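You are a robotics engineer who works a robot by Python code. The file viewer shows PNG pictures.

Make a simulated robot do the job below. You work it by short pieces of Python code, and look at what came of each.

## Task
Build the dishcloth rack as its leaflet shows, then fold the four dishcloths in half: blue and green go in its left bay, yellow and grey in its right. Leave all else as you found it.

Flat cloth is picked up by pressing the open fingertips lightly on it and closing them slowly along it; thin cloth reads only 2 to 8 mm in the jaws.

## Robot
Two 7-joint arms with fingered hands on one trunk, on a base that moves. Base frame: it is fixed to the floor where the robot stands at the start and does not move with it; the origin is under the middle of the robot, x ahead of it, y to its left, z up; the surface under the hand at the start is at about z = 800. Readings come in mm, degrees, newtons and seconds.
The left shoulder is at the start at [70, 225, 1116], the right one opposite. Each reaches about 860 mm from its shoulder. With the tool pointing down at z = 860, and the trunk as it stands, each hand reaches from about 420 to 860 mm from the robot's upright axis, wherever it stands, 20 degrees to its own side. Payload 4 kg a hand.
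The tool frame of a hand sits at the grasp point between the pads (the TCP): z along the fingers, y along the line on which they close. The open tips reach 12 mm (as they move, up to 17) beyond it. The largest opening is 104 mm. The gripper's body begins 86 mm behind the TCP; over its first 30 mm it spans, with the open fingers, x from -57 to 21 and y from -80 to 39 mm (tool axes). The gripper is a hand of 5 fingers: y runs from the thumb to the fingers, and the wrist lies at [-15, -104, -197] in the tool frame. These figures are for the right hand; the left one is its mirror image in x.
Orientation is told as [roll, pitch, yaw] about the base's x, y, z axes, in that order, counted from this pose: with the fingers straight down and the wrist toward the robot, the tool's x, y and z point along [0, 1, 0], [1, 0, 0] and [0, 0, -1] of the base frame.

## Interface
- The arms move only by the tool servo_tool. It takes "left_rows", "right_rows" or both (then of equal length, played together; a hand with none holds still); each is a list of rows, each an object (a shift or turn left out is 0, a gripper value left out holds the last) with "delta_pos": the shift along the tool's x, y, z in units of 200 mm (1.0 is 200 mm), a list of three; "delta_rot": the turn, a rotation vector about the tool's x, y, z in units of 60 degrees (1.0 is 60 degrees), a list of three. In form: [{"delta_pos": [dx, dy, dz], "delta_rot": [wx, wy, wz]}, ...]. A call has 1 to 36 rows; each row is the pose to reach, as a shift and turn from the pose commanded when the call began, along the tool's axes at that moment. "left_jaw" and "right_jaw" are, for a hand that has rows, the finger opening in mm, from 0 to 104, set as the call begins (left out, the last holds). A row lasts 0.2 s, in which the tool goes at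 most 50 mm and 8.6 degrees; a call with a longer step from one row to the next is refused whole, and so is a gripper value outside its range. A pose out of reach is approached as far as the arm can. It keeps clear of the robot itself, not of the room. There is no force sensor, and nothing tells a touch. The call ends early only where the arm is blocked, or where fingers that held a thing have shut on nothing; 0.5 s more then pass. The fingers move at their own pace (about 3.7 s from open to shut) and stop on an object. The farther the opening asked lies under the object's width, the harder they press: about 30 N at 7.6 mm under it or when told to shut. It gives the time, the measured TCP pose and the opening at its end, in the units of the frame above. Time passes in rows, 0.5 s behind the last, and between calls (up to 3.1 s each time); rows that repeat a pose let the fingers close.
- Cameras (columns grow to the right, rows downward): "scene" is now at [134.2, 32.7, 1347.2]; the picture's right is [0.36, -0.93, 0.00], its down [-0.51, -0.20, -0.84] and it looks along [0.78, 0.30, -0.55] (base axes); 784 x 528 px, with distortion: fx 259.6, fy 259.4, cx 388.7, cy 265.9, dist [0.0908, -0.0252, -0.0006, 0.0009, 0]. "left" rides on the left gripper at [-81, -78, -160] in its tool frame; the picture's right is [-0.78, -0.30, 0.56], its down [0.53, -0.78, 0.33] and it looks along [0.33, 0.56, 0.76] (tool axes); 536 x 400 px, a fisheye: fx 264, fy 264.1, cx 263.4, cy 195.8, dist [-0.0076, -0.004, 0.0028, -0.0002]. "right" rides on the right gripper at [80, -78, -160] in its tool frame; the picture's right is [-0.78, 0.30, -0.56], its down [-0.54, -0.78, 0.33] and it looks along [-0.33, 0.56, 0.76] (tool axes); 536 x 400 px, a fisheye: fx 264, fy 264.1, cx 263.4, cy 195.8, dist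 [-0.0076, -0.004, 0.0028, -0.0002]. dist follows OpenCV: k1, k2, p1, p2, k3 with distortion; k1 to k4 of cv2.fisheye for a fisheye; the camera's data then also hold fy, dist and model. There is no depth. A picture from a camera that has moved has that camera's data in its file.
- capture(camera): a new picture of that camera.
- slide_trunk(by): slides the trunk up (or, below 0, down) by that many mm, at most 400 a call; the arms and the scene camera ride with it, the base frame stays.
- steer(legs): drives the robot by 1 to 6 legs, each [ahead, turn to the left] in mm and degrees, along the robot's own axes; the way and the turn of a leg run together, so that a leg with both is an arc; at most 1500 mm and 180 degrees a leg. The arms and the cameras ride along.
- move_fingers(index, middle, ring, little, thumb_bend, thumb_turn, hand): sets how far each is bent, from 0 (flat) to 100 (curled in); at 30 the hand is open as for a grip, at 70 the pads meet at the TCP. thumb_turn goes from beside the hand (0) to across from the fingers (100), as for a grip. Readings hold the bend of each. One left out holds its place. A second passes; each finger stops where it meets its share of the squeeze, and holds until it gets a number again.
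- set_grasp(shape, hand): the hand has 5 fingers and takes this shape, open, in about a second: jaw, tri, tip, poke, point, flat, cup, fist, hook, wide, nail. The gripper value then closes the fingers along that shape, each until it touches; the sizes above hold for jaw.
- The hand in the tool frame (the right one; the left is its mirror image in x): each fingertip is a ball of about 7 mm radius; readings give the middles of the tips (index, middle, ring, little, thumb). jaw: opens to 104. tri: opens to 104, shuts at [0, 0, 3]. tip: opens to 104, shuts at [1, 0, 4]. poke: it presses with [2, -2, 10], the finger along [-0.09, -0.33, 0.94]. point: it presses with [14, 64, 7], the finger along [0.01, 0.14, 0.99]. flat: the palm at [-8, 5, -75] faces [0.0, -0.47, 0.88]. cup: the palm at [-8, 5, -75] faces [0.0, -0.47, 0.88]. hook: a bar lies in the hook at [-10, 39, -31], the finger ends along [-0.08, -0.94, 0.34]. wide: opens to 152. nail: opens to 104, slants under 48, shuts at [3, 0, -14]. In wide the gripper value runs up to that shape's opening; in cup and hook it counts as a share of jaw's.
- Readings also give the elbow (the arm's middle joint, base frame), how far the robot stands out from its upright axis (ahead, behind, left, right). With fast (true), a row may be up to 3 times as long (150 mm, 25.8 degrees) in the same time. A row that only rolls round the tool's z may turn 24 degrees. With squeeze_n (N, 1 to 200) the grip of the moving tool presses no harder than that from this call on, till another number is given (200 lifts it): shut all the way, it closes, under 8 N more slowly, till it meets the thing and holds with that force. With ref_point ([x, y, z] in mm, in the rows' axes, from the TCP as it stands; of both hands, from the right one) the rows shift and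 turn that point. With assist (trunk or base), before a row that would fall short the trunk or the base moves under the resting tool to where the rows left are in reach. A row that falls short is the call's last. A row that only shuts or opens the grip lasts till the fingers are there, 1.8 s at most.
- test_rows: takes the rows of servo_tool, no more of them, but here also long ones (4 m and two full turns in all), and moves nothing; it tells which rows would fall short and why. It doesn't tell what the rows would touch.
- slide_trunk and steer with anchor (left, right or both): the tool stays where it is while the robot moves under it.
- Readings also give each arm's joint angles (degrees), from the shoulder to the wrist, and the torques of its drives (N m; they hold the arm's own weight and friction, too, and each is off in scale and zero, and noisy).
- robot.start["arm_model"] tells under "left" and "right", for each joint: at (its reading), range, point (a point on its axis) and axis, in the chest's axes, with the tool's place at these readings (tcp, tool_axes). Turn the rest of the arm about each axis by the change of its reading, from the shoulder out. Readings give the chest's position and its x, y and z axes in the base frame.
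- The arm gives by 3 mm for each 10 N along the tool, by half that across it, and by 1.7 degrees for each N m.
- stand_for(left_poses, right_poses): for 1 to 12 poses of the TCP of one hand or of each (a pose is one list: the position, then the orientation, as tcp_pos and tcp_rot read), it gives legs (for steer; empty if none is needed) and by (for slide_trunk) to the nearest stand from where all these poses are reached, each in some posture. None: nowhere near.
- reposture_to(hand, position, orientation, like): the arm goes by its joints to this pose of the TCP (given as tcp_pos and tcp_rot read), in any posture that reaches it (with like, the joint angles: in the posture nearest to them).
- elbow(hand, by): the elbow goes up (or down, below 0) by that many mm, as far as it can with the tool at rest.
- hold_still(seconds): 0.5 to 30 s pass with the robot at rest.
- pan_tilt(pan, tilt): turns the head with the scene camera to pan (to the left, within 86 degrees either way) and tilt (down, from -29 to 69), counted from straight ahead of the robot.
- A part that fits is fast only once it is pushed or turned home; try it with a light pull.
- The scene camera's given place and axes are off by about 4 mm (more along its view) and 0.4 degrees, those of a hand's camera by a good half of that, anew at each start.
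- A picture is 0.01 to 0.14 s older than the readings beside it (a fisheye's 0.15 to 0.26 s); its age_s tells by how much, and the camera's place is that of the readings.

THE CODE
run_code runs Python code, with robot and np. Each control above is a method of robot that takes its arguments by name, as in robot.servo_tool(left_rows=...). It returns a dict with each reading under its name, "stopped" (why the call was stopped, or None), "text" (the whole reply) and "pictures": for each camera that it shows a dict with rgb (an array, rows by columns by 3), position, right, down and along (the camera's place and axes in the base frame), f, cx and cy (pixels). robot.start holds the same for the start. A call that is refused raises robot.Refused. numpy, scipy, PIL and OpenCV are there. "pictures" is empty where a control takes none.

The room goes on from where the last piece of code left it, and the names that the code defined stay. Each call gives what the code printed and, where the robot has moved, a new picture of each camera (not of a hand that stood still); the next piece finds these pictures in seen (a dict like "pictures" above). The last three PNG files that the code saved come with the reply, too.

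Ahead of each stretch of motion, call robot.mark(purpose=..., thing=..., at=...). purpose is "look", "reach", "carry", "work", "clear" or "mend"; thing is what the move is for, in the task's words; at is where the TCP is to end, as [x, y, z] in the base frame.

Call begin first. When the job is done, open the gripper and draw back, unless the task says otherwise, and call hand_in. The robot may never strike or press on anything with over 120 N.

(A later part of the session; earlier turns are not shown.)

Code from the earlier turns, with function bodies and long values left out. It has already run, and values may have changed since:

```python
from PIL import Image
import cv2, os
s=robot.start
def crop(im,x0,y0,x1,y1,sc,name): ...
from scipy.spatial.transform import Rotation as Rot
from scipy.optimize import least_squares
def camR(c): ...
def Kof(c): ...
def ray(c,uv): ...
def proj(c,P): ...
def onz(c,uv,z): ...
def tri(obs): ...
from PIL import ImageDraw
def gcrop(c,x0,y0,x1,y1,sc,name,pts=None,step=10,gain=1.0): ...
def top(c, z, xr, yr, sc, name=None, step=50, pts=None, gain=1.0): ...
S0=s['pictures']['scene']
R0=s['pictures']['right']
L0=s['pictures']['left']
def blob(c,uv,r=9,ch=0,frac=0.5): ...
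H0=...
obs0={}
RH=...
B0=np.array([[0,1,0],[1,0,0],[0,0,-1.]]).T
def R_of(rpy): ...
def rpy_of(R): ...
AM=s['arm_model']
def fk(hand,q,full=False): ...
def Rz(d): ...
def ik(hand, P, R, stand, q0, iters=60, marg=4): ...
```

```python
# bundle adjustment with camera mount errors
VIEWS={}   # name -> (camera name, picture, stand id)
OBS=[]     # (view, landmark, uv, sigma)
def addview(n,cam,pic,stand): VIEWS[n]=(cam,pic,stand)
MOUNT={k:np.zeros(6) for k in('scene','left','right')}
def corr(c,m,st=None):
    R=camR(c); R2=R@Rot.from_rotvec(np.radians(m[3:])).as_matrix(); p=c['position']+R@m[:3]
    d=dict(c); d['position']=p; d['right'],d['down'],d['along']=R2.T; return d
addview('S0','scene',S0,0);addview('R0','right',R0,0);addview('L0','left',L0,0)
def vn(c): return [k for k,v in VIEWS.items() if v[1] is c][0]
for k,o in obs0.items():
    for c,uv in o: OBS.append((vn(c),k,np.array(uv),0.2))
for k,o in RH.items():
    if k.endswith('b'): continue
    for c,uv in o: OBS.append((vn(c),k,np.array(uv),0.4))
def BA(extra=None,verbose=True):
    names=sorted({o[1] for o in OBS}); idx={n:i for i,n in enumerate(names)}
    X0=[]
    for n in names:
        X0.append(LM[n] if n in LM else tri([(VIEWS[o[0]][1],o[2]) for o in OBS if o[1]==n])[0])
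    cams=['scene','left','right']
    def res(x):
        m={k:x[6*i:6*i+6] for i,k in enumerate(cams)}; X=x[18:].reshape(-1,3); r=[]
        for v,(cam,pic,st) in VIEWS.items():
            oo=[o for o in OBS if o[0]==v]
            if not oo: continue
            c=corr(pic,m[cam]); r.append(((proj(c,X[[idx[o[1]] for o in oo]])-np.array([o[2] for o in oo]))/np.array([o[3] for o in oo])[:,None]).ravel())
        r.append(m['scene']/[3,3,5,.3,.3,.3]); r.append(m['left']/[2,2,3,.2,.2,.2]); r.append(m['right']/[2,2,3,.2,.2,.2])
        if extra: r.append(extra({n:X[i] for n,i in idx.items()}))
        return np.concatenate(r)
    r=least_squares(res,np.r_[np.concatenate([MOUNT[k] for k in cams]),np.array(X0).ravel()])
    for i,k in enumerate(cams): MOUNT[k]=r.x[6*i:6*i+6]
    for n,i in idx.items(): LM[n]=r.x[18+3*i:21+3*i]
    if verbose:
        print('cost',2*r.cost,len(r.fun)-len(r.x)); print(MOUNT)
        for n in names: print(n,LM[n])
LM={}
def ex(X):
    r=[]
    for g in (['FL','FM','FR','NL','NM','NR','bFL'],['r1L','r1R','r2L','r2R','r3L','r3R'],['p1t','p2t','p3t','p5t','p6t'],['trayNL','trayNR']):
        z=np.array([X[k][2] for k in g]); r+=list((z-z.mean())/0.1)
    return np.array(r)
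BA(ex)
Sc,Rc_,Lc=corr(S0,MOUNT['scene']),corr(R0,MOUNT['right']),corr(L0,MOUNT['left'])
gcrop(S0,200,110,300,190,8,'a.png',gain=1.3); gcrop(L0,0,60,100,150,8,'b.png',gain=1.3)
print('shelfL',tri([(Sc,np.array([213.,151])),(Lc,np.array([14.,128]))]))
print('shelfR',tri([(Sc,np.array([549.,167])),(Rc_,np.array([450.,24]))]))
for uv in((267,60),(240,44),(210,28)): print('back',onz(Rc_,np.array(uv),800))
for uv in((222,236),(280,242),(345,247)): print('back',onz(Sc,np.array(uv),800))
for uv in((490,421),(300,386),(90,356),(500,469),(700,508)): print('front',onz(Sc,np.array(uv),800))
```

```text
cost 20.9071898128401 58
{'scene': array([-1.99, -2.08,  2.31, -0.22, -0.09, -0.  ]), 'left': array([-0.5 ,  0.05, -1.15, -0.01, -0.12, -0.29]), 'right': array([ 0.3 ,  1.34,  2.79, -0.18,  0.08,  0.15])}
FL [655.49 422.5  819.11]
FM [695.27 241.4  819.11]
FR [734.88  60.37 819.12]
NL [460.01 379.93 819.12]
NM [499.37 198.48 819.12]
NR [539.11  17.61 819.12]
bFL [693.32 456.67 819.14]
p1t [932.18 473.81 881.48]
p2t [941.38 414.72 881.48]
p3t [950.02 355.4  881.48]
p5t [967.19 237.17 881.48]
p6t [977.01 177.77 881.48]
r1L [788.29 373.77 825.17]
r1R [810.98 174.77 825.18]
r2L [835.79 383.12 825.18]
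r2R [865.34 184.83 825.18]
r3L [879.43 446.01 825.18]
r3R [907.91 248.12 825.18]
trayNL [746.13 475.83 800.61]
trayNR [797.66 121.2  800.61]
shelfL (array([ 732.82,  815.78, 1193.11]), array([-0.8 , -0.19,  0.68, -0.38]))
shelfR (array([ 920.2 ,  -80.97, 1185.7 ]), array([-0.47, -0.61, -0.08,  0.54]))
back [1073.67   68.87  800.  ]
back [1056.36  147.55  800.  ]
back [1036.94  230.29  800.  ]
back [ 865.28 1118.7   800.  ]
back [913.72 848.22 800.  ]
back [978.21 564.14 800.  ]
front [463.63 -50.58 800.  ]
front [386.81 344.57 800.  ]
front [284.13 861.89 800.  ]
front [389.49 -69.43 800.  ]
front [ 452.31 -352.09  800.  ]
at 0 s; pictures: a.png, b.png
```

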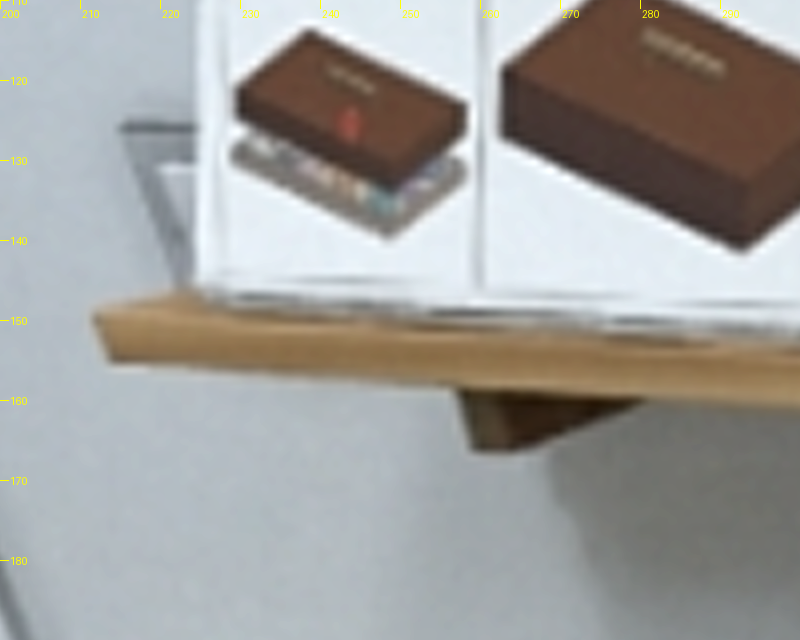

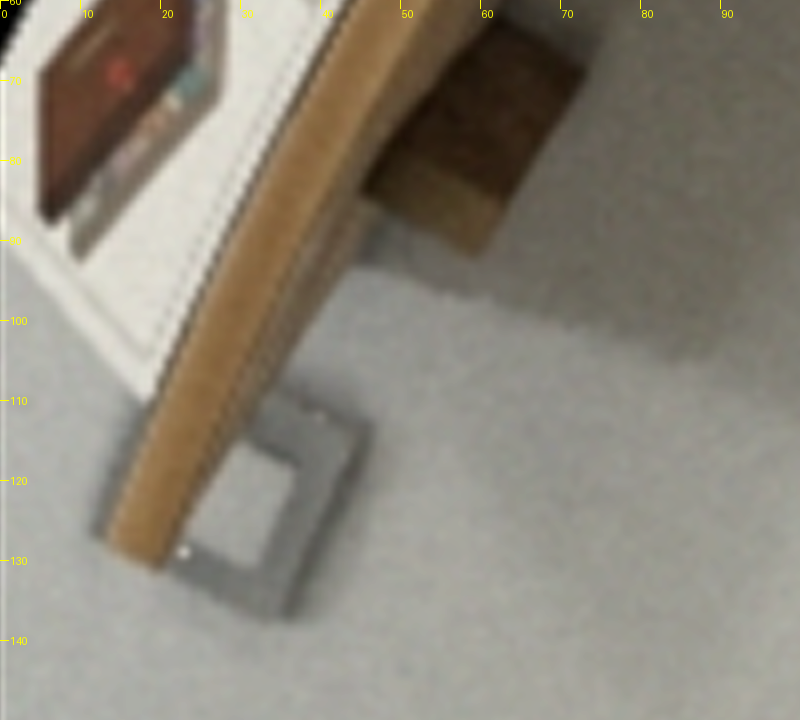

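```python
TA=11.4
def W(u,v,z=None):
    p=Rz(TA)@np.array([u,v,0 if z is None else z],float); return p
def UV(p): return Rz(-TA)@np.array([p[0],p[1],p[2] if len(p)>2 else 0],float)
for k in LM: print(k,UV(LM[k]))
import time
qR=np.array(s['right_joint angles']); qL=np.array(s['left_joint angles'])
def swivel_ik(hand,P,R,stand):
    # analytic-ish: min over seeds
    seeds=[AM[hand]['at']]
    best=None
    for q0 in seeds:
        q,e,m=ik(hand,P,R,stand,q0,iters=40)
        if best is None or (e<1,m)>(best[1]<1,best[2]): best=(q,e,m)
    return best
t0=time.time()
for (v,hd,dz) in [(200,20,60),(230,30,60),(230,30,130),(150,30,100),(250,40,130)]:
    p=W(149,v); st=(p[0],p[1],TA+hd,1116+dz)
    print('stand',v,hd,dz)
    for k,z,yaws in [('p1t',853,(0,15)),('p6t',853,(0,15)),('FL',880,(0,30)),('FR',880,(0,30)),('NL',900,(30,60,90)),('NM',900,(0,30,60,90)),('NR',900,(0,30,60))]:
        out=[]
        for y in yaws:
            q,e,m=swivel_ik('right',np.r_[LM[k][:2],z],R_of([0,0,TA+y]),st); out.append(f"{y}:e{e:.0f} m{m:.0f} el{q[3]:.0f} w{q[5]:.0f}")
        print('  ',k,out)
print(time.time()-t0)
```

```text
FL [726.06 284.6  819.11]
FM [729.27  99.21 819.11]
FR [732.31 -86.08 819.12]
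NL [526.03 281.51 819.12]
NM [528.75  95.86 819.12]
NR [531.95 -89.3  819.12]
bFL [769.9  310.62 819.14]
p1t [1007.44  280.21  881.48]
p2t [1004.78  220.47  881.48]
p3t [1001.52  160.61  881.48]
p5t [994.98  41.32 881.48]
p6t [992.88 -18.85 881.48]
r1L [846.61 210.59 825.17]
r1R [829.52  11.02 825.18]
r2L [895.03 210.37 825.18]
r2R [884.8   10.15 825.18]
r3L [950.23 263.38 825.18]
r3R [939.04  63.77 825.18]
trayNL [825.46 318.96 800.61]
trayNR [805.88 -38.85 800.61]
stand 200 20 60
   p1t ['0:e362 m4 el6 w38', '15:e299 m4 el6 w42']
   p6t ['0:e0 m17 el42 w45', '15:e60 m4 el35 w42']
   FL ['0:e0 m25 el103 w86', '30:e0 m28 el105 w67']
   FR ['0:e0 m27 el117 w50', '30:e13 m4 el109 w33']
   NL ['30:e0 m6 el138 w93', '60:e0 m7 el137 w70', '90:e0 m7 el130 w51']
   NM ['0:e145 m4 el140 w100', '30:e159 m4 el140 w65', '60:e79 m4 el140 w42', '90:e135 m4 el138 w45']
   NR ['0:e121 m4 el140 w45', '30:e28 m4 el140 w13', '60:e184 m4 el131 w69']
stand 230 30 60
   p1t ['0:e0 m30 el32 w52', '15:e0 m18 el33 w46']
   p6t ['0:e0 m19 el54 w42', '15:e57 m4 el47 w41']
   FL ['0:e0 m23 el116 w88', '30:e0 m26 el117 w66']
   FR ['0:e0 m26 el118 w36', '30:e73 m4 el108 w33']
   NL ['30:e80 m4 el140 w93', '60:e71 m4 el140 w68', '90:e2 m4 el140 w47']
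   NM ['0:e299 m4 el140 w76', '30:e237 m4 el140 w42', '60:e118 m4 el140 w15', '90:e186 m4 el140 w52']
   NR ['0:e54 m4 el140 w28', '30:e0 m6 el138 w-6', '60:e201 m4 el128 w84']
stand 230 30 130
   p1t ['0:e2 m5 el7 w39', '15:e9 m4 el9 w35']
   p6t ['0:e0 m16 el44 w33', '15:e91 m4 el36 w37']
   FL ['0:e0 m15 el111 w82', '30:e0 m17 el112 w59']
   FR ['0:e0 m14 el113 w30', '30:e0 m25 el103 w-6']
   NL ['30:e26 m4 el140 w88', '60:e13 m4 el140 w63', '90:e0 m10 el134 w41']
   NM ['0:e169 m4 el140 w89', '30:e165 m4 el140 w54', '60:e42 m4 el140 w23', '90:e196 m4 el135 w26']
   NR ['0:e6 m4 el140 w34', '30:e0 m6 el132 w3', '60:e0 m12 el123 w-24']
stand 150 30 100
   p1t ['0:e18 m10 el12 w42', '15:e144 m4 el6 w38']
   p6t ['0:e0 m32 el53 w41', '15:e6 m4 el49 w35']
   FL ['0:e0 m21 el102 w86', '30:e0 m21 el106 w66']
   FR ['0:e0 m17 el122 w46', '30:e0 m24 el114 w21']
   NL ['30:e0 m9 el135 w94', '60:e0 m9 el135 w71', '90:e0 m15 el129 w49']
   NM ['0:e121 m4 el140 w105', '30:e152 m4 el140 w73', '60:e100 m4 el140 w42', '90:e80 m4 el140 w33']
   NR ['0:e140 m4 el140 w52', '30:e61 m4 el140 w22', '60:e0 m7 el137 w-9']
stand 250 40 130
   p1t ['0:e0 m39 el45 w45', '15:e0 m26 el45 w37']
   p6t ['0:e0 m14 el50 w26', '15:e106 m4 el41 w37']
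   FL ['0:e0 m13 el120 w80', '30:e0 m13 el120 w54']
   FR ['0:e0 m10 el111 w20', '30:e0 m29 el100 w-13']
   NL ['30:e108 m4 el140 w89', '60:e83 m4 el140 w56', '90:e12 m4 el140 w34']
   NM ['0:e302 m4 el140 w90', '30:e96 m4 el140 w37', '60:e32 m4 el140 w11', '90:e0 m4 el136 w-12']
   NR ['0:e97 m4 el136 w18', '30:e3 m4 el125 w-11', '60:e0 m11 el116 w-32']
0.6404781341552734
at 0 s; pictures: none, as the robot has not moved
```

```python
def _rot(a,th):
    a=np.array(a,float); a/=np.linalg.norm(a); return Rot.from_rotvec(np.outer(np.atleast_1d(th),a)).as_matrix()
# zero-pose model
Z={}
for h in('left','right'):
    P,R,pts,axs=fk(h,np.zeros(7),True); Z[h]=(P,R,pts,axs); print(h,P,'\n',R,'\n',pts,'\n',axs)
```

```text
left [  34.73  209.85 -860.29] 
 [[ 0.   0.8 -0.6]
 [ 1.  -0.  -0. ]
 [-0.  -0.6 -0.8]] 
 [[  69.8   154.8     0.1 ]
 [  69.8   224.8     0.1 ]
 [  69.82  224.85  -98.87]
 [  89.88  224.88 -329.89]
 [  69.98  224.83 -429.05]
 [  70.02  224.87 -639.88]
 [  69.96  224.87 -694.88]] 
 [[ 0. -1. -0.]
 [ 1. -0.  0.]
 [-0. -0.  1.]
 [-0. -1. -0.]
 [-0. -0.  1.]
 [-0. -1. -0.]
 [-0.  0.  1.]]
right [  34.6  -209.94 -860.26] 
 [[ 0.   0.8 -0.6]
 [ 1.   0.   0. ]
 [ 0.  -0.6 -0.8]] 
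 [[  69.8  -155.2     0.  ]
 [  69.81 -225.2    -0.01]
 [  69.86 -225.23  -99.08]
 [  89.96 -225.21 -329.99]
 [  69.9  -225.13 -429.12]
 [  69.91 -225.06 -639.94]
 [  69.92 -225.03 -694.92]] 
 [[ 0. -1. -0.]
 [-1.  0. -0.]
 [ 0.  0. -1.]
 [ 0. -1. -0.]
 [ 0.  0. -1.]
 [-0. -1. -0.]
 [ 0.  0. -1.]]
at 0 s; pictures: none, as the robot has not moved
```

```python
import warnings; warnings.filterwarnings('ignore')
def wrap(a): return (a+180)%360-180
def aik(hand,P,R,stand,n=72,flip=False):
    sg=1 if hand=='left' else -1
    Rc=Rz(stand[2]); Pl=Rc.T@(np.array(P,float)-[stand[0],stand[1],stand[3]]); Rl=Rc.T@R
    P0,R0_,pts,_=Z[hand]; S=pts[1]; W0=pts[5]
    Rr=Rl@R0_.T; Wt=Pl+Rr@(W0-P0); d=Wt-S; D=np.linalg.norm(d)
    e=np.array([20,0,-330.]); f=np.array([-20,0,-310.])
    q4s=np.radians(np.linspace(8,150,300)); ws=e+_rot([0,-1,0],q4s)@f; Ds=np.linalg.norm(ws,axis=1)
    if D>Ds.max() or D<Ds.min(): return np.zeros((0,7)),np.zeros(0),np.zeros((0,3))
    q4=np.interp(D,Ds[::-1],q4s[::-1]); R4=_rot([0,-1,0],q4)[0]; w=e+R4@f
    a=np.cross(w,d); Ra=_rot(a,np.arctan2(np.linalg.norm(a),w@d))[0]
    R3=_rot(d,np.linspace(0,2*np.pi,n,endpoint=False))@Ra
    E=S+R3@e
    eu=Rot.from_matrix(R3).as_euler('YXZ',degrees=True)
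    A=[np.c_[-eu[:,0],sg*eu[:,1],sg*eu[:,2]],np.c_[-wrap(eu[:,0]+180),sg*wrap(180-eu[:,1]),sg*wrap(eu[:,2]+180)]]
    Rw=np.transpose(R3@R4,(0,2,1))@Rr
    ew=Rot.from_matrix(Rw).as_euler('ZYZ',degrees=True)
    Bs=[np.c_[sg*ew[:,0],-ew[:,1],sg*ew[:,2]],np.c_[sg*wrap(ew[:,0]+180),ew[:,1],sg*wrap(ew[:,2]+180)]]
    Q=np.vstack([np.c_[a_,np.full(n,np.degrees(q4)),b_] for a_ in A for b_ in Bs]); EE=np.vstack([E]*4)
    rg=np.array(AM[hand]['range']); m=np.minimum(Q-rg[:,0],rg[:,1]-Q).min(1)
    # keep the elbow off the trunk and above the table
    ok=(np.hypot(EE[:,0],EE[:,1])>230)&(EE[:,2]+stand[3]>880)
    m=np.where(ok,m,-99)
    return Q,m,EE
def marg(hand,P,R,stand,sign=None):
    Q,m,E=aik(hand,P,R,stand)
    if len(m)==0: return -999,None
    if sign: m=np.where(np.sign(Q[:,5])==sign,m,-99)
    i=m.argmax(); return m[i],Q[i]
print(marg('right',s['right_tcp_pos'],R_of([0,0,0]),(0,0,0,1116),1), fk('right',marg('right',s['right_tcp_pos'],R_of([0,0,0]),(0,0,0,1116),1)[1])[0])
LM['p4t']=(LM['p3t']+LM['p5t'])/2
res=[]
for v in (120,170,220,270,320,370):
  for hd in (10,20,30,40,50):
    for dz in (0,50,100,150):
        p=W(149,v); st=(p[0],p[1],TA+hd,1116+dz); ms=[]
        for k,z,yaws in [('p1t',853,(-15,0,15)),('p6t',853,(-15,0,15)),('FL',880,(0,30)),('FR',880,(0,30)),('NL',900,(0,30,60,90)),('NM',900,(-60,-30,0,30,60,90)),('NR',900,(-30,0,30,60))]:
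            mm=[(marg('right',np.r_[LM[k][:2],z],R_of([0,0,TA+y]),st,1)[0],y) for y in yaws]
            ms.append(max(mm))
            if ms[-1][0]<-20: break
        res.append((min(m[0] for m in ms),v,hd,dz,[(int(a),b) for a,b in ms]))
res.sort(reverse=True)
for r in res[:14]: print(r)
```

```text
(np.float64(38.65319884033404), array([ 111.25,   15.74, -102.9 ,  100.15, -108.46,   76.35,  -91.63])) [ 546.56   18.13 -131.03]
(np.float64(9.42365815202146), 270, 30, 150, [(14, 0), (36, -15), (17, 0), (42, 30), (9, 90), (13, 90), (29, 60)])
(np.float64(7.9245813292627645), 320, 30, 150, [(27, 0), (23, -15), (15, 30), (42, 30), (7, 90), (17, 90), (37, 60)])
(np.float64(6.655299546099599), 220, 40, 150, [(34, 0), (47, -15), (18, 0), (35, 30), (6, 90), (8, 90), (24, 60)])
(np.float64(5.5768927414674465), 370, 40, 150, [(44, 0), (23, -15), (20, 30), (41, 30), (5, 90), (25, 90), (37, 60)])
(np.float64(5.352108162877272), 170, 40, 150, [(22, 15), (43, -15), (21, 0), (35, 30), (10, 90), (5, 90), (16, 60)])
(np.float64(5.207139719449941), 370, 50, 150, [(49, 0), (24, -15), (19, 30), (42, 30), (5, 90), (28, 90), (28, -30)])
(np.float64(5.077207975894709), 320, 20, 50, [(19, 0), (26, 0), (27, 30), (38, 30), (5, 90), (11, 90), (30, 60)])
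(np.float64(4.695210595986538), 220, 30, 100, [(16, 0), (47, -15), (26, 0), (35, 30), (7, 90), (4, 90), (17, 60)])
(np.float64(4.549757434682505), 170, 50, 150, [(42, 0), (45, -15), (18, 0), (32, 30), (4, 90), (4, 90), (20, 60)])
(np.float64(4.4361253378232846), 270, 40, 150, [(41, 0), (42, -15), (13, 0), (36, 30), (4, 90), (12, 90), (33, 60)])
(np.float64(4.329759511520706), 370, 20, 50, [(26, 0), (12, -15), (26, 30), (43, 30), (4, 90), (17, 90), (36, 60)])
(np.float64(4.183525196849359), 270, 30, 100, [(31, 0), (40, 0), (22, 0), (36, 30), (4, 90), (8, 90), (25, 60)])
(np.float64(4.06615394692443), 320, 40, 150, [(46, 0), (33, -15), (14, 30), (37, 30), (4, 90), (18, 90), (37, 60)])
(np.float64(3.4183665573257542), 320, 20, 0, [(27, 0), (32, 0), (25, 30), (33, 30), (3, 90), (10, 90), (29, 60)])
at 0 s; pictures: none, as the robot has not moved
```

```python
for (v,hd,dz) in [(280,30,140),(300,25,100),(300,25,220),(300,28,120)]:
    p=W(149,v); st=(p[0],p[1],TA+hd,1116+dz); print('stand',v,hd,dz,st)
    for nm,(u_,v_,z,y) in {'p1':(1007,280,853,0),'p6':(993,-19,853,-10),'p6b':(993,-19,853,0),'r1':(838,110,818,-5),'r3':(945,163,818,-3),'RL':(627,283,880,91),'RM':(629,97,880,91),'RR':(632,-88,880,91),'RR-':(632,-88,880,-89),'FL':(726,285,855,0),'FM':(729,99,855,0),'FR':(732,-86,855,0),
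        'NL':(526,282,855,75),'NLh':(526,282,910,75),'NM':(529,96,855,85),'NMh':(529,96,910,85),'NR':(532,-89,855,50),'NRh':(532,-89,910,50)}.items():
        m,q=marg('right',W(u_,v_,z),R_of([0,0,TA+y]),st,1)
        print('  ',nm,int(m),None if q is None else q.round())
```

```text
stand 280 30 140 (np.float64(90.71634971248125), np.float64(303.92687261057193), 41.4, 1256)
   p1 23 [  77.   26. -121.   26.  -90.   33. -134.]
   p6 32 [ 73.  23. 113.  39. 113.  37. 139.]
   p6b 33 [ 69.  26. 103.  35. 127.  44. 130.]
   r1 15 [  71.   70. -111.   91. -148.   43.  -85.]
   r3 36 [  72.   52. -108.   61. -127.   35. -107.]
   RL 27 [   1.   43.   -9.  116. -114.   75.  143.]
   RM 31 [-33.  51.  28. 112. -91.  74. 116.]
   RR 41 [ 34. 106. -89.  89. -16.  51.  53.]
   RR- 24 [ -38.  120.  -26.  119. -116.   56.   -8.]
   FL 15 [  90.   49. -130.  112. -148.   66.  -60.]
   FM 6 [ 88. -13. 130. 118. 157.  59.  73.]
   FR 23 [-42. 119. -40. 103. 139.  28.   3.]
   NL 9 [ -20.    3.    9.  134. -146.   89.  136.]
   NLh 2 [ -14.    3.   10.  142. -145.  101.  142.]
   NM 16 [ -47.   32.   34.  127. -102.   73.  117.]
   NMh 10 [ 90.   3. 125. 133. 105. 100. -16.]
   NR 32 [-26. 113. -76. 112.  79.  50.  -5.]
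   NRh 26 [109.  48. 116. 117.  95.  85.  -4.]
stand 300 25 100 (np.float64(86.76320290489873), np.float64(323.5322961030064), 36.4, 1216)
   p1 23 [  80.   22. -119.   25.  -89.   37. -139.]
   p6 29 [ 80.  21. 116.  37. 100.  37. 142.]
   p6b 30 [ 70.  23.  90.  33. 132.  49. 136.]
   r1 22 [  87.   67. -123.   93. -141.   43.  -90.]
   r3 39 [  77.   49. -108.   62. -123.   39. -114.]
   RL 26 [  10.   42.  -11.  117. -111.   81.  145.]
   RM 31 [-33.  64.  24. 113. -82.  69. 118.]
   RR 41 [ 50. 105. -89.  89. -33.  60.  68.]
   RR- 23 [ -28.  119.  -25.  120. -112.   64.  -19.]
   FL 19 [  90.   50. -122.  114. -144.   69.  -70.]
   FM 14 [   1.   81.  -27.  119. -150.   58. -104.]
   FR 33 [  81.  105. -114.  104. -130.   28. -129.]
   NL 6 [ -13.    3.    8.  138. -145.  100.  138.]
   NLh 0 [  -5.    3.    9.  144. -142.  112.  145.]
   NM 14 [ 90.   0. 127. 129. 106.  98. -14.]
   NMh 9 [ 93.  -4. 117. 134.  99. 105. -12.]
   NR 30 [135.  54. 115. 114.  82.  60.  -1.]
   NRh 26 [113.  39. 111. 118.  91.  88.   1.]
stand 300 25 220 (np.float64(86.76320290489873), np.float64(323.5322961030064), 36.4, 1336)
   p1 -999 None
   p6 -999 None
   p6b -999 None
   r1 10 [  58.   57. -103.   75. -154.   36.  -84.]
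   r3 33 [  63.   35. -110.   35. -115.   23. -119.]
   RL 40 [   2.   35.  -14.  104. -118.   71.  130.]
   RM 44 [ 37.  84. -82.  99. -50.  31.  90.]
   RR 35 [-31.  55.  26.  75. -79.  80.  77.]
   RR- 31 [  59.   84. -109.  106. -132.   77.  -24.]
   FL 9 [  83.   37. -136.   99. -154.   57.  -52.]
   FM 0 [  -9.   55.  -18.  104. -164.   53. -118.]
   FR 25 [ -37.   63.    9.   89. -139.   28. -142.]
   NL 23 [ -20.   28.  -11.  120. -140.   61.  148.]
   NLh 15 [ -19.    2.    7.  129. -146.   87.  130.]
   NM 31 [-26.  87. -34. 113. -53.  11.  91.]
   NMh 22 [ -41.   35.   27.  121. -103.   73.  113.]
   NR 45 [-17.  98. -71.  98.  67.  35.   1.]
   NRh 37 [-19. 109. -72. 106.  70.  40.   1.]
stand 300 28 120 (np.float64(86.76320290489873), np.float64(323.5322961030064), 39.4, 1236)
   p1 27 [  79.   28. -115.   30.  -96.   36. -134.]
   p6 31 [ 75.  24. 112.  37. 110.  38. 140.]
   p6b 31 [ 69.  26.  98.  33. 129.  47. 132.]
   r1 18 [  77.   71. -114.   92. -145.   43.  -90.]
   r3 37 [  75.   53. -109.   62. -125.   36. -111.]
   RL 26 [   4.   48.  -11.  117. -109.   74.  144.]
   RM 32 [-31.  52.  29. 112. -89.  78. 116.]
   RR 40 [ 42. 106. -90.  87. -23.  56.  59.]
   RR- 24 [ -32.  121.  -30.  119. -114.   56.  -13.]
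   FL 16 [  89.   53. -125.  114. -148.   67.  -66.]
   FM 10 [ -24.   72.   -1.  118. -153.   59. -110.]
   FR 28 [  80.  107. -118.  103. -135.   24. -123.]
   NL 7 [ -18.    3.   11.  137. -144.   94.  136.]
   NLh 0 [ -11.    4.   13.  143. -142.  106.  143.]
   NM 16 [ 88.   6. 130. 127. 107.  97. -17.]
   NMh 10 [ 91.   2. 120. 133. 101. 104. -15.]
   NR 33 [135.  60. 113. 111.  82.  61.  -2.]
   NRh 28 [115.  46. 112. 116.  90.  83.  -1.]
at 0 s; pictures: none, as the robot has not moved
```

```python
def marg2(hand,P,R,stand,sign):
    Q,m,E=aik(hand,P,R,stand)
    if len(m)==0: return -999,None,None
    sg=1 if hand=='left' else -1
    ok=(np.sign(Q[:,5])==sign)&(Q[:,1]<90)&(E[:,2]<40)
    # elbow outward of the shoulder-wrist line
    ok&=(Q[:,2]<30) if hand=='right' else (Q[:,2]>-30)
    m=np.where(ok,m,-99); i=m.argmax(); return m[i],Q[i],E[i]
for (v,hd,dz) in [(280,30,140),(300,28,120)]:
    p=W(149,v); st=(p[0],p[1],TA+hd,1116+dz); print('stand',v,hd,dz,st)
    for nm,(u_,v_,z,y) in {'p1':(1007,280,853,0),'p6':(993,-19,853,-10),'p6b':(993,-19,853,0),'r1':(838,110,818,-5),'r3':(945,163,818,-3),'RL':(627,283,880,91),'RM':(629,97,880,91),'RR':(632,-88,880,91),'RR-':(632,-88,880,-89),'FL':(726,285,855,0),'FM':(729,99,855,0),'FR':(732,-86,855,0),
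        'NL':(526,282,855,90),'NLh':(526,282,900,90),'NM':(529,96,855,90),'NMh':(529,96,900,90),'NR':(532,-89,855,30),'NRh':(532,-89,900,30)}.items():
      for sg in(-1,1):
        m,q,E=marg2('right',W(u_,v_,z),R_of([0,0,TA+y]),st,sg)
        print('  ',nm,sg,int(m),None if q is None else (q.round(),E.round()))
```

```text
stand 280 30 140 (np.float64(90.71634971248125), np.float64(303.92687261057193), 41.4, 1256)
   p1 -1 23 (array([ 57.,  17.,  -5.,  26.,  -1., -49.,  23.]), array([ 348., -317., -154.]))
   p1 1 23 (array([  77.,   26., -121.,   26.,  -90.,   33., -134.]), array([ 364., -354.,  -79.]))
   p6 -1 36 (array([ 39.,  43.,  -1.,  39.,  27., -51.,  10.]), array([ 236., -452., -174.]))
   p6 1 24 (array([  72.,   59., -108.,   39.,  -90.,   27., -148.]), array([ 246., -497.,  -65.]))
   p6b -1 33 (array([ 40.,  45.,  -3.,  35.,  38., -49.,  -6.]), array([ 236., -459., -165.]))
   p6b 1 4 (array([  41.,   39.,   16.,   35., -156.,   52.,  167.]), array([ 250., -439., -176.]))
   r1 -1 52 (array([ 51.,  71., -84.,  91.,  31., -47.,  86.]), array([ 168., -531.,  -78.]))
   r1 1 15 (array([  71.,   70., -111.,   91., -148.,   43.,  -85.]), array([ 190., -530.,  -48.]))
   r3 -1 58 (array([ 60.,  53., -86.,  61.,  46., -41.,  65.]), array([ 257., -477., -105.]))
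   r3 1 36 (array([  72.,   52., -108.,   61., -127.,   35., -107.]), array([ 275., -474.,  -72.]))
   RL -1 27 (array([  75.,   72., -108.,  116.,   85.,  -28.,  -22.]), array([ 185., -533.,  -37.]))
   RL 1 27 (array([   1.,   43.,   -9.,  116., -114.,   75.,  143.]), array([  96., -447., -243.]))
   RM -1 31 (array([-33.,  51.,  28., 112.,  89., -74., -64.]), array([ -24., -487., -179.]))
   RM 1 31 (array([-33.,  51.,  28., 112., -91.,  74., 116.]), array([ -24., -487., -179.]))
   RR -1 -99 (array([ -25.,   39.,   55.,   89.,   82., -107.,  -93.]), array([ -25., -446., -227.]))
   RR 1 -99 (array([ -25.,   39.,   55.,   89.,   82., -107.,  -93.]), array([ -25., -446., -227.]))
   RR- -1 12 (array([ -52.,   66.,   28.,  119.,   38., -102.,  137.]), array([ -18., -531.,  -90.]))
   RR- 1 12 (array([ -52.,   66.,   28.,  119., -142.,  102.,  -43.]), array([ -18., -531.,  -90.]))
   FL -1 32 (array([  73.,   55., -108.,  112.,   28.,  -72.,  108.]), array([ 263., -485.,  -66.]))
   FL 1 15 (array([  90.,   49., -130.,  112., -148.,   66.,  -60.]), array([ 297., -465.,  -12.]))
   FM -1 26 (array([ -9.,  15.,  26., 118.,  11., -78.,  12.]), array([  38., -319., -315.]))
   FM 1 6 (array([ -22.,   71.,   -7.,  118., -157.,   59., -105.]), array([  48., -537., -108.]))
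   FR -1 -99 (array([-22.,  28.,  48., 103.,  38., -68.,  -3.]), array([ -24., -394., -269.]))
   FR 1 -99 (array([-22.,  28.,  48., 103.,  38., -68.,  -3.]), array([ -24., -394., -269.]))
   NL -1 13 (array([-15.,   4.,  11., 131.,  41., -98., -56.]), array([   3., -252., -323.]))
   NL 1 13 (array([ -15.,    4.,   11.,  131., -139.,   98.,  124.]), array([   3., -252., -323.]))
   NLh -1 7 (array([ -11.,    4.,   12.,  136.,   43., -106.,  -50.]), array([  29., -254., -327.]))
   NLh 1 7 (array([ -11.,    4.,   12.,  136., -137.,  106.,  130.]), array([  29., -254., -327.]))
   NM -1 -99 (array([ -28.,   13.,   42.,  126.,   67., -102.,  -75.]), array([ -68., -311., -288.]))
   NM 1 -99 (array([ -28.,   13.,   42.,  126.,   67., -102.,  -75.]), array([ -68., -311., -288.]))
   NMh -1 -99 (array([ -25.,   14.,   47.,  131.,   71., -110.,  -68.]), array([ -50., -318., -294.]))
   NMh 1 -99 (array([ -25.,   14.,   47.,  131.,   71., -110.,  -68.]), array([ -50., -318., -294.]))
   NR -1 -99 (array([-50.,  10.,  63., 118.,  74., -68., -48.]), array([-172., -302., -212.]))
   NR 1 -99 (array([-50.,  10.,  63., 118.,  74., -68., -48.]), array([-172., -302., -212.]))
   NRh -1 -99 (array([-48.,  10.,  70., 123.,  75., -77., -44.]), array([-165., -303., -219.]))
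   NRh 1 -99 (array([-48.,  10.,  70., 123.,  75., -77., -44.]), array([-165., -303., -219.]))
stand 300 28 120 (np.float64(86.76320290489873), np.float64(323.5322961030064), 39.4, 1236)
   p1 -1 27 (array([ 57.,  16.,  -4.,  30.,   0., -53.,  20.]), array([ 348., -316., -155.]))
   p1 1 27 (array([  79.,   28., -115.,   30.,  -96.,   36., -134.]), array([ 362., -364.,  -68.]))
   p6 -1 35 (array([ 43.,  44.,  -3.,  37.,  28., -52.,   8.]), array([ 247., -453., -162.]))
   p6 1 18 (array([  72.,   58., -103.,   37.,  -90.,   31., -153.]), array([ 250., -495.,  -63.]))
   p6b -1 31 (array([ 45.,  46.,  -5.,  33.,  40., -50.,  -8.]), array([ 247., -459., -151.]))
   p6b 1 6 (array([  45.,   40.,   14.,   33., -156.,   53.,  166.]), array([ 261., -441., -162.]))
   r1 -1 51 (array([ 54.,  72., -85.,  92.,  34., -47.,  82.]), array([ 167., -534.,  -68.]))
   r1 1 18 (array([  77.,   71., -114.,   92., -145.,   43.,  -90.]), array([ 188., -532.,  -37.]))
   r3 -1 60 (array([ 63.,  54., -86.,  62.,  49., -42.,  62.]), array([ 258., -480.,  -95.]))
   r3 1 37 (array([  75.,   53., -109.,   62., -125.,   36., -111.]), array([ 276., -476.,  -61.]))
   RL -1 26 (array([  81.,   73., -111.,  117.,   90.,  -31.,  -27.]), array([ 180., -536.,  -25.]))
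   RL 1 26 (array([   4.,   48.,  -11.,  117., -109.,   74.,  144.]), array([ 104., -467., -222.]))
   RM -1 32 (array([-31.,  52.,  29., 112.,  91., -78., -64.]), array([ -15., -492., -176.]))
   RM 1 32 (array([-31.,  52.,  29., 112., -89.,  78., 116.]), array([ -15., -492., -176.]))
   RR -1 -99 (array([ -23.,   42.,   54.,   87.,   82., -110.,  -93.]), array([ -10., -459., -220.]))
   RR 1 -99 (array([ -23.,   42.,   54.,   87.,   82., -110.,  -93.]), array([ -10., -459., -220.]))
   RR- -1 6 (array([ -44.,   60.,   30.,  119.,   33., -108.,  125.]), array([ -27., -515., -125.]))
   RR- 1 6 (array([ -44.,   60.,   30.,  119., -147.,  108.,  -55.]), array([ -27., -515., -125.]))
   FL -1 29 (array([  83.,   55., -117.,  114.,   31.,  -70.,  110.]), array([ 270., -486.,  -34.]))
   FL 1 16 (array([  89.,   53., -125.,  114., -148.,   67.,  -66.]), array([ 281., -479.,  -15.]))
   FM -1 25 (array([ -7.,  16.,  27., 118.,  13., -82.,  10.]), array([  51., -326., -314.]))
   FM 1 10 (array([ -24.,   72.,   -1.,  118., -153.,   59., -110.]), array([  47., -540., -100.]))
   FR -1 -99 (array([-19.,  30.,  49., 103.,  40., -71.,  -5.]), array([ -10., -405., -266.]))
   FR 1 -99 (array([-19.,  30.,  49., 103.,  40., -71.,  -5.]), array([ -10., -405., -266.]))
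   NL -1 11 (array([ -13.,    5.,   12.,  133.,   44., -103.,  -55.]), array([  14., -256., -324.]))
   NL 1 11 (array([ -13.,    5.,   12.,  133., -136.,  103.,  125.]), array([  14., -256., -324.]))
   NLh -1 6 (array([  95.,   76., -131.,  138.,   57.,  -29.,    9.]), array([ 163., -542.,   -5.]))
   NLh 1 6 (array([  -5.,   63.,  -19.,  138., -116.,   59.,  166.]), array([  76., -518., -154.]))
   NM -1 -99 (array([ -26.,   15.,   45.,  126.,   69., -107.,  -74.]), array([ -54., -322., -291.]))
   NM 1 -99 (array([ -26.,   15.,   45.,  126.,   69., -107.,  -74.]), array([ -54., -322., -291.]))
   NMh -1 -99 (array([ -21.,   16.,   49.,  131.,   74., -115.,  -67.]), array([ -32., -331., -296.]))
   NMh 1 -99 (array([ -21.,   16.,   49.,  131.,   74., -115.,  -67.]), array([ -32., -331., -296.]))
   NR -1 -99 (array([-48.,  13.,  66., 117.,  75., -73., -48.]), array([-160., -317., -219.]))
   NR 1 -99 (array([-48.,  13.,  66., 117.,  75., -73., -48.]), array([-160., -317., -219.]))
   NRh -1 -99 (array([-45.,  14.,  73., 122.,  76., -82., -44.]), array([-150., -323., -227.]))
   NRh 1 -99 (array([-45.,  14.,  73., 122.,  76., -82., -44.]), array([-150., -323., -227.]))
at 0 s; pictures: none, as the robot has not moved
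```

```python
def marg3(hand,P,R,stand,sign,q3max=25):
    Q,m,E=aik(hand,P,R,stand,n=48)
    if len(m)==0: return -999,None
    ok=(np.sign(Q[:,5])==sign)&(Q[:,1]<95)&(E[:,2]<20)&((Q[:,2]<q3max) if hand=='right' else (Q[:,2]>-q3max))
    m=np.where(ok,m,-99); i=m.argmax(); return m[i],Q[i]
T={'p1':(1007,280,853,(-10,0,10)),'p2':(1005,220,853,(-10,0,10)),'p3':(1001,160,853,(-10,0,10)),'p4':(998,101,853,(-10,0,10)),'p5':(995,41,853,(-10,0,10)),'p6':(993,-19,853,(-10,0,10)),
'FL':(726,285,870,(0,30)),'FM':(729,99,870,(0,30)),'FR':(732,-86,870,(-20,0,30)),'NL':(526,282,890,(0,30,60,90)),'NM':(529,96,890,(0,30,60,90)),'NR':(532,-89,890,(-30,0,30,60)),
'r1':(838,110,818,(-5,)),'r3':(945,163,818,(-3,)),'RL':(627,283,890,(91,)),'RM':(629,97,890,(91,)),'RR':(632,-88,890,(91,-89))}
for v in (150,210):
  for dz in (0,80):
    print('v',v,'dz',dz,'      '+' '.join(f'{k:>8}' for k in T))
    for hd in (-20,-10,0,10,20,30):
        p=W(152,v); st=(p[0],p[1],TA+hd,1116+dz); out=[]
        for k,(u_,v_,z,ys) in T.items():
            m,y=max((marg3('right',W(u_,v_,z),R_of([0,0,TA+y]),st,-1)[0],y) for y in ys)
            out.append(f'{int(m)}/{y}' if m>-50 else '-')
        print(f'hd {hd:4d}          '+' '.join(f'{o:>8}' for o in out))
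```

```text
v 150 dz 0             p1       p2       p3       p4       p5       p6       FL       FM       FR       NL       NM       NR       r1       r3       RL       RM       RR
hd  -20                 -        -        -        -        -        -    -2/30    27/30    49/30    13/60    36/90    26/60     0/-5        -     5/91    33/91    41/91
hd  -10                 -        -        -        -        -        -    12/30    42/30    52/30    24/90    27/90    18/60    20/-5        -    19/91    48/91    42/91
hd    0                 -        -        -        -        -        -    26/30    43/30    42/30    35/90    18/90    11/60    37/-5        -    33/91    41/91    44/91
hd   10                 -        -        -        -     12/0   23/-10    40/30    34/30    34/30    27/90    10/90        -    46/-5    28/-3    46/91    31/91    36/91
hd   20                 -        -    25/10     37/0     44/0   48/-10    42/30    25/30    28/30    18/90     3/90        -    45/-5    50/-3    36/91    23/91   -5/-89
hd   30             13/10    37/10    48/10     55/0     59/0     60/0    32/30    18/30        -    10/90    -3/90        -    42/-5    51/-3    27/91    17/91   -3/-89
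v 150 dz 80             p1       p2       p3       p4       p5       p6       FL       FM       FR       NL       NM       NR       r1       r3       RL       RM       RR
hd  -20                 -        -        -        -        -        -    -3/30    26/30    47/30    14/60    39/90    29/60        -        -     4/91    32/91    45/91
hd  -10                 -        -        -        -        -        -    11/30    41/30    56/30    24/90    30/90    21/60    16/-5        -    18/91    47/91    47/91
hd    0                 -        -        -        -        -        -    25/30    47/30    46/30    36/90    22/90    15/60    34/-5        -    32/91    44/91    47/91
hd   10                 -        -        -        -        -        -    39/30    38/30    38/30    30/90    14/90     9/60    50/-5        -    47/91    34/91    39/91
hd   20                 -        -        -     27/0     36/0   40/-10    46/30    29/30    32/30    21/90     7/90        -    49/-5    43/-3    39/91    27/91    34/91
hd   30                 -    27/10    41/10     49/0     53/0   55/-10    36/30    22/30   19/-20    13/90     1/90        -    48/-5    59/-3    30/91    20/91    5/-89
v 210 dz 0             p1       p2       p3       p4       p5       p6       FL       FM       FR       NL       NM       NR       r1       r3       RL       RM       RR
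hd  -20                 -        -        -        -        -        -     8/30    35/30    53/30    24/60    35/90    31/60    10/-5        -    15/91    40/91    37/91
hd  -10                 -        -        -        -        -        -    22/30    50/30    55/30    35/90    25/90    23/60    29/-5        -    29/91    49/91    39/91
hd    0                 -        -        -        -        -        -    36/30    40/30    46/30    28/90    17/90    17/60    45/-5        -    43/91    39/91    40/91
hd   10                 -        -        -        -   21/-10   25/-10    44/30    31/30    38/30    19/90     9/90        -    48/-5    39/-3    39/91    31/91    42/91
hd   20                 -    20/10     36/0     43/0   47/-10   47/-10    34/30    24/30     24/0    11/90     3/90        -    47/-5    54/-3    30/91    23/91    0/-89
hd   30             36/10    46/10     54/0     58/0     59/0   59/-10     26/0    17/30        -     3/90        -        -    39/-5    54/-3    21/91        -        -
v 210 dz 80             p1       p2       p3       p4       p5       p6       FL       FM       FR       NL       NM       NR       r1       r3       RL       RM       RR
hd  -20                 -        -        -        -        -        -     7/30    34/30    52/30    24/60    38/90    34/60     4/-5        -    14/91    39/91    42/91
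hd  -10                 -        -        -        -        -        -    21/30    49/30    59/30    35/90    29/90    26/60    25/-5        -    28/91    52/91    44/91
hd    0                 -        -        -        -        -        -    35/30    44/30    50/30    31/90    20/90    20/60    43/-5        -    42/91    42/91    44/91
hd   10                 -        -        -        -        -        -    48/30    35/30    42/30    22/90    13/90   -4/-30    54/-5    29/-3    42/91    34/91    45/91
hd   20                 -        -     25/0     34/0   39/-10   40/-10    38/30    28/30    37/30    14/90     7/90        -    53/-5    51/-3    33/91    27/91   12/-89
hd   30             25/10    39/10     47/0     52/0   54/-10   53/-10     31/0    22/30        -     7/90        -        -    45/-5    59/-3    25/91    21/91   -4/-89
at 0 s; pictures: none, as the robot has not moved
```

```python
robot.mark(purpose='look',thing='free space left of the robot, before driving to the rack parts',at=list(map(float,s['right_tcp_pos'])))
r=robot.pan_tilt(pan=80,tilt=35)
print(r['text'][:300]); print(r['pictures'].keys())
```

```text
t: 1.7
left_tcp_pos: [388.8, 486.9, 973.1]
left_tcp_rot: [0.0, 0.1, -0.1]
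left_grip_width: 103.7
left_shape: jaw
left_bend: [30.0, 30.0, 30.0, 30.0, 30.0, 97.0]
left_fingertips: [[-5.9, 58.0, 2.9], [11.5, 59.1, 4.3], [27.7, 60.3, 0.1], [42.6, 57.3, -19.2], [0.3, -58.5, 1.7]]
left_joint angles: [-7.5
dict_keys([])
at 2 s; pictures: scene
```

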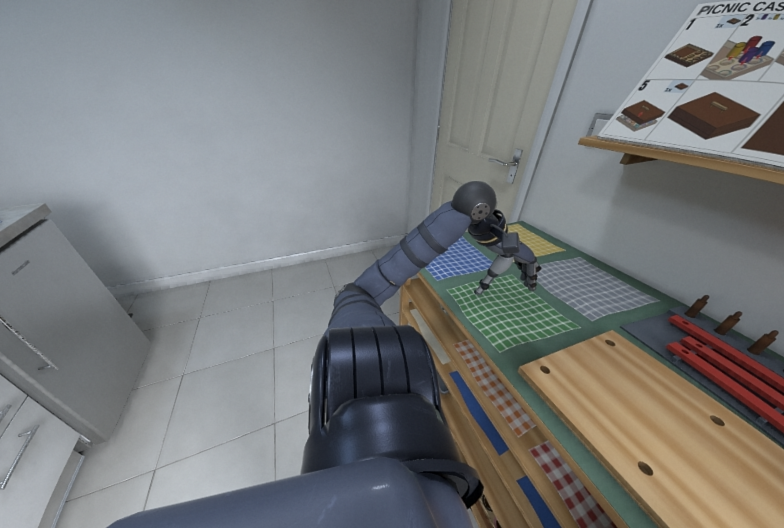

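```python
S1=seen['scene']; S1c=corr(S1,MOUNT['scene'])
for uv in ((150,343),(105,440),(270,268),(85,455)): print(uv,onz(S1c,np.array(uv),0),UV(onz(S1c,np.array(uv),0)))
from scipy.spatial.transform import Slerp
from scipy.interpolate import CubicSpline, PchipInterpolator
cur=r
def pose(h,rd=None):
    rd=rd or cur; return np.array(rd[h+'_tcp_pos'],float),R_of(rd[h+'_tcp_rot'])
def show(rd=None,hands=('right',)):
    rd=rd or cur
    for h in hands:
        P,R=pose(h,rd); e=np.array(rd[h+'_tcp_rot'])-[0,0,TA]
        print(h,'uv',UV(P),'rot',e,'w',rd[h+'_grip_width'],'q',np.round(rd[h+'_joint angles']))
    print('t',rd['t'],'stopped',rd['stopped'])
def densify(wps,n=400,smooth=True):
    # wps: list of (P,R); returns dense positions and rotations
    Ps=np.array([w[0] for w in wps],float); Rs=Rot.from_matrix(np.array([w[1] for w in wps]))
    seg=np.array([max(np.linalg.norm(Ps[i+1]-Ps[i]),np.degrees((Rs[i+1]*Rs[i].inv()).magnitude())*3,1e-3) for i in range(len(Ps)-1)])
    t=np.r_[0,np.cumsum(seg)]; tt=np.linspace(0,t[-1],n)
    if smooth and len(Ps)>2: P=PchipInterpolator(t,Ps)(tt)
    else: P=np.stack([np.interp(tt,t,Ps[:,i]) for i in range(3)],1)
    return P,Slerp(t,Rs)(tt)
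def timing(cost,ease=2.0,nmin=1):
    # cost: cumulative, in rows at full speed
    L=cost[-1]; n=max(nmin,int(np.ceil(L+min(ease,L*0.6))))
    e=min(ease,n/2.); tt=np.linspace(0,n,n*20+1)
    vv=np.minimum(1,np.minimum(tt,n-tt)/max(e,1e-6)+0.05); ss=np.r_[0,np.cumsum((vv[1:]+vv[:-1])/2)]; ss=ss/ss[-1]*L
    return np.interp(ss[20::20],cost,np.arange(len(cost)))
def path(wps,v=38,w=7,ease=2.0,smooth=True,nmin=1):
    P,R=densify(wps,smooth=smooth)
    c=np.maximum(np.linalg.norm(np.diff(P,axis=0),axis=1)/v,np.degrees((R[1:]*R[:-1].inv()).magnitude())/w)+1e-9
    ii=timing(np.r_[0,np.cumsum(c)],ease,nmin); k=np.arange(len(P))
    Pp=np.stack([np.interp(ii,k,P[:,i]) for i in range(3)],1); Rr=Slerp(k,R)(np.clip(ii,0,k[-1])).as_matrix()
    return list(zip(Pp,Rr))
def rows_of(ps,P0,R0):
    return [{'delta_pos':[float(x) for x in R0.T@(P-P0)/200],'delta_rot':[float(x) for x in np.degrees(Rot.from_matrix(R0.T@R).as_rotvec())/60]} for P,R in ps]
CMD={}
def sync(h=None):
    for k in ([h] if h else ['left','right']): CMD[k]=pose(k)
sync()
def play(h,ps,jaw=None,test=False,**kw):
    global cur
    if test:
        P0,R0=CMD[h]; ps=ps if len(ps)<=36 else [ps[i] for i in np.linspace(0,len(ps)-1,36).astype(int)]
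        t=robot.test_rows(**{h+'_rows':rows_of(ps,P0,R0)}); print(t['text'][:600]); return t
    for i in range(0,len(ps),36):
        P0,R0=CMD[h]; ch=ps[i:i+36]
        a={h+'_rows':rows_of(ch,P0,R0)}; a.update(kw)
        if jaw is not None and i==0: a[h+'_jaw']=float(jaw)
        cur=robot.servo_tool(**a); CMD[h]=ch[-1]
        if cur['stopped']:
            print('STOPPED',cur['stopped']); sync(h); break
    return cur
def go(h,wps,jaw=None,v=38,w=7,test=False,ease=2.0,smooth=True,nmin=1,hold=0,**kw):
    ps=path([CMD[h]]+list(wps),v,w,ease,smooth,nmin); ps+= [ps[-1]]*hold
    return play(h,ps,jaw,test,**kw)
def RY(y,p=0,r=0): return R_of([r,p,TA+y])
def mark(p,t,at): robot.mark(purpose=p,thing=t,at=[float(x) for x in at])
def stand_now():
    c=cur['chest position']; a=np.array(cur['chest axes']); return (c[0],c[1],np.degrees(np.arctan2(a[0][1],a[0][0])),c[2])
# ride pose
Pr=np.array([600,-270,960.]); Rr=R_of([0,0,-15])
Q,m,E=aik('right',Pr,Rr,(0,0,0,1116),n=36)
for q,mm,e in zip(Q,m,E):
    if mm>5 and q[5]<0 and q[1]<90 and q[2]<30: print(q.round(),int(mm),e.round())
```

```text
(150, 343) [-1180.96  1416.22     0.  ] [-877.73 1621.71    0.  ]
(105, 440) [-1080.69   864.55     0.  ] [-888.48 1061.1     0.  ]
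(270, 268) [-637.74 2115.17    0.  ] [-207.08 2199.49    0.  ]
(85, 455) [-1124.8    814.23     0.  ] [-941.67 1020.49    0.  ]
[  48.  -11.   15.  103.  -23. -109.  -10.] 6 [ 325. -168. -203.]
[ 129.   44. -137.  103.   75.  -54.   78.] 10 [ 270. -444.  146.]
[ 121.   49. -124.  103.   71.  -62.   75.] 22 [ 272. -463.  109.]
[ 110.   52. -110.  103.   66.  -69.   72.] 37 [ 275. -475.   69.]
[ 98.  54. -93. 103.  61. -77.  68.] 38 [ 279. -480.   28.]
[ 85.  53. -76. 103.  56. -84.  64.] 31 [ 283. -478.  -13.]
[ 74.  50. -61. 103.  51. -90.  59.] 24 [ 288. -468.  -54.]
[ 64.  46. -47. 103.  44. -96.  53.] 18 [ 292. -452.  -91.]
[  58.   40.  -36.  103.   37. -101.   47.] 13 [ 297. -429. -126.]
[  53.   34.  -27.  103.   30. -106.   40.] 9 [ 303. -401. -156.]
[  49.   27.  -19.  103.   22. -109.   33.] 5 [ 307. -368. -180.]
at 2 s; pictures: none, as the robot has not moved
```

```python
Pr=np.array([590,-270,985.]); like=[74,50,-61,103,51,-90,59]
for a in np.linspace(0,1,9):
    p,R_=fk('right',qR+(np.array(like)-qR)*a); print((p+[0,0,1116]).round(),end=' ')
mark('reach','first post of the dishcloth rack',Pr)
try:
    cur=robot.reposture_to(hand='right',position=list(Pr),orientation=[0,0,-15],like=like)
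    sync(); show()
except robot.Refused as e: print('refused',e)
```

```text
[546.  18. 985.] [498.  98. 999.] [ 471.  143. 1082.] [ 505.  130. 1188.] [ 588.   59. 1251.] [ 676.  -44. 1235.] [ 717. -146. 1151.] [ 689. -221. 1043.] [ 601. -267.  961.] right uv [ 525.03 -381.6   984.8 ] rot [  0.   -0.1 -26.5] w 103.7 q [ 74.  50. -57. 105.  52. -94.  58.]
t 6.7 stopped None
at 7 s; pictures: scene, right
```

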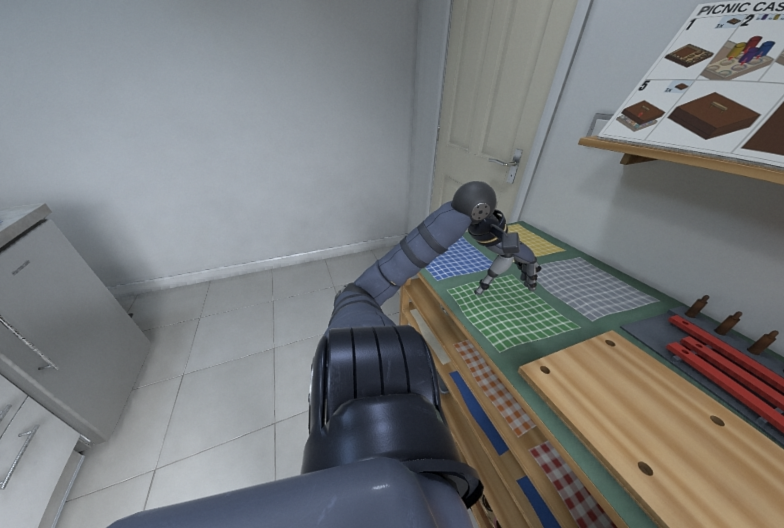

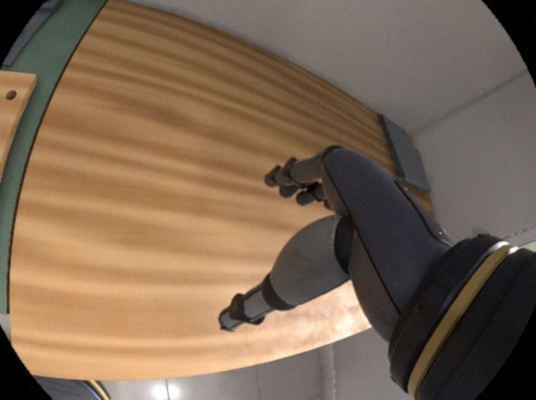

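```python
S1=seen['scene']; R1=seen['right']
mark('reach','first post of the dishcloth rack',W(797,261,985))
cur=robot.steer(legs=[[0,63.5],[246,0],[0,-22.1]])
print(cur['stopped'],cur['robot x, y, heading'],stand_now(),UV(stand_now()[:2]))
cur=robot.pan_tilt(pan=-25,tilt=42); sync(); show(hands=('right','left'))
```

```text
None [113.5, 220.6, 41.9] (111.2, 223.8, np.float64(41.99658157941363), 1116.6) [153.24 197.41   0.  ]
right uv [798.16 265.68 985.  ] rot [ 0.  -0.2 15.6] w 103.7 q [ 74.  50. -57. 105.  52. -94.  58.]
left uv [239.76 814.68 973.  ] rot [ 0.   0.1 30.5] w 103.7 q [ -7.  58.  46. 120.  69. -99.   5.]
t 15.0 stopped None
at 15 s; pictures: scene, right, left
```

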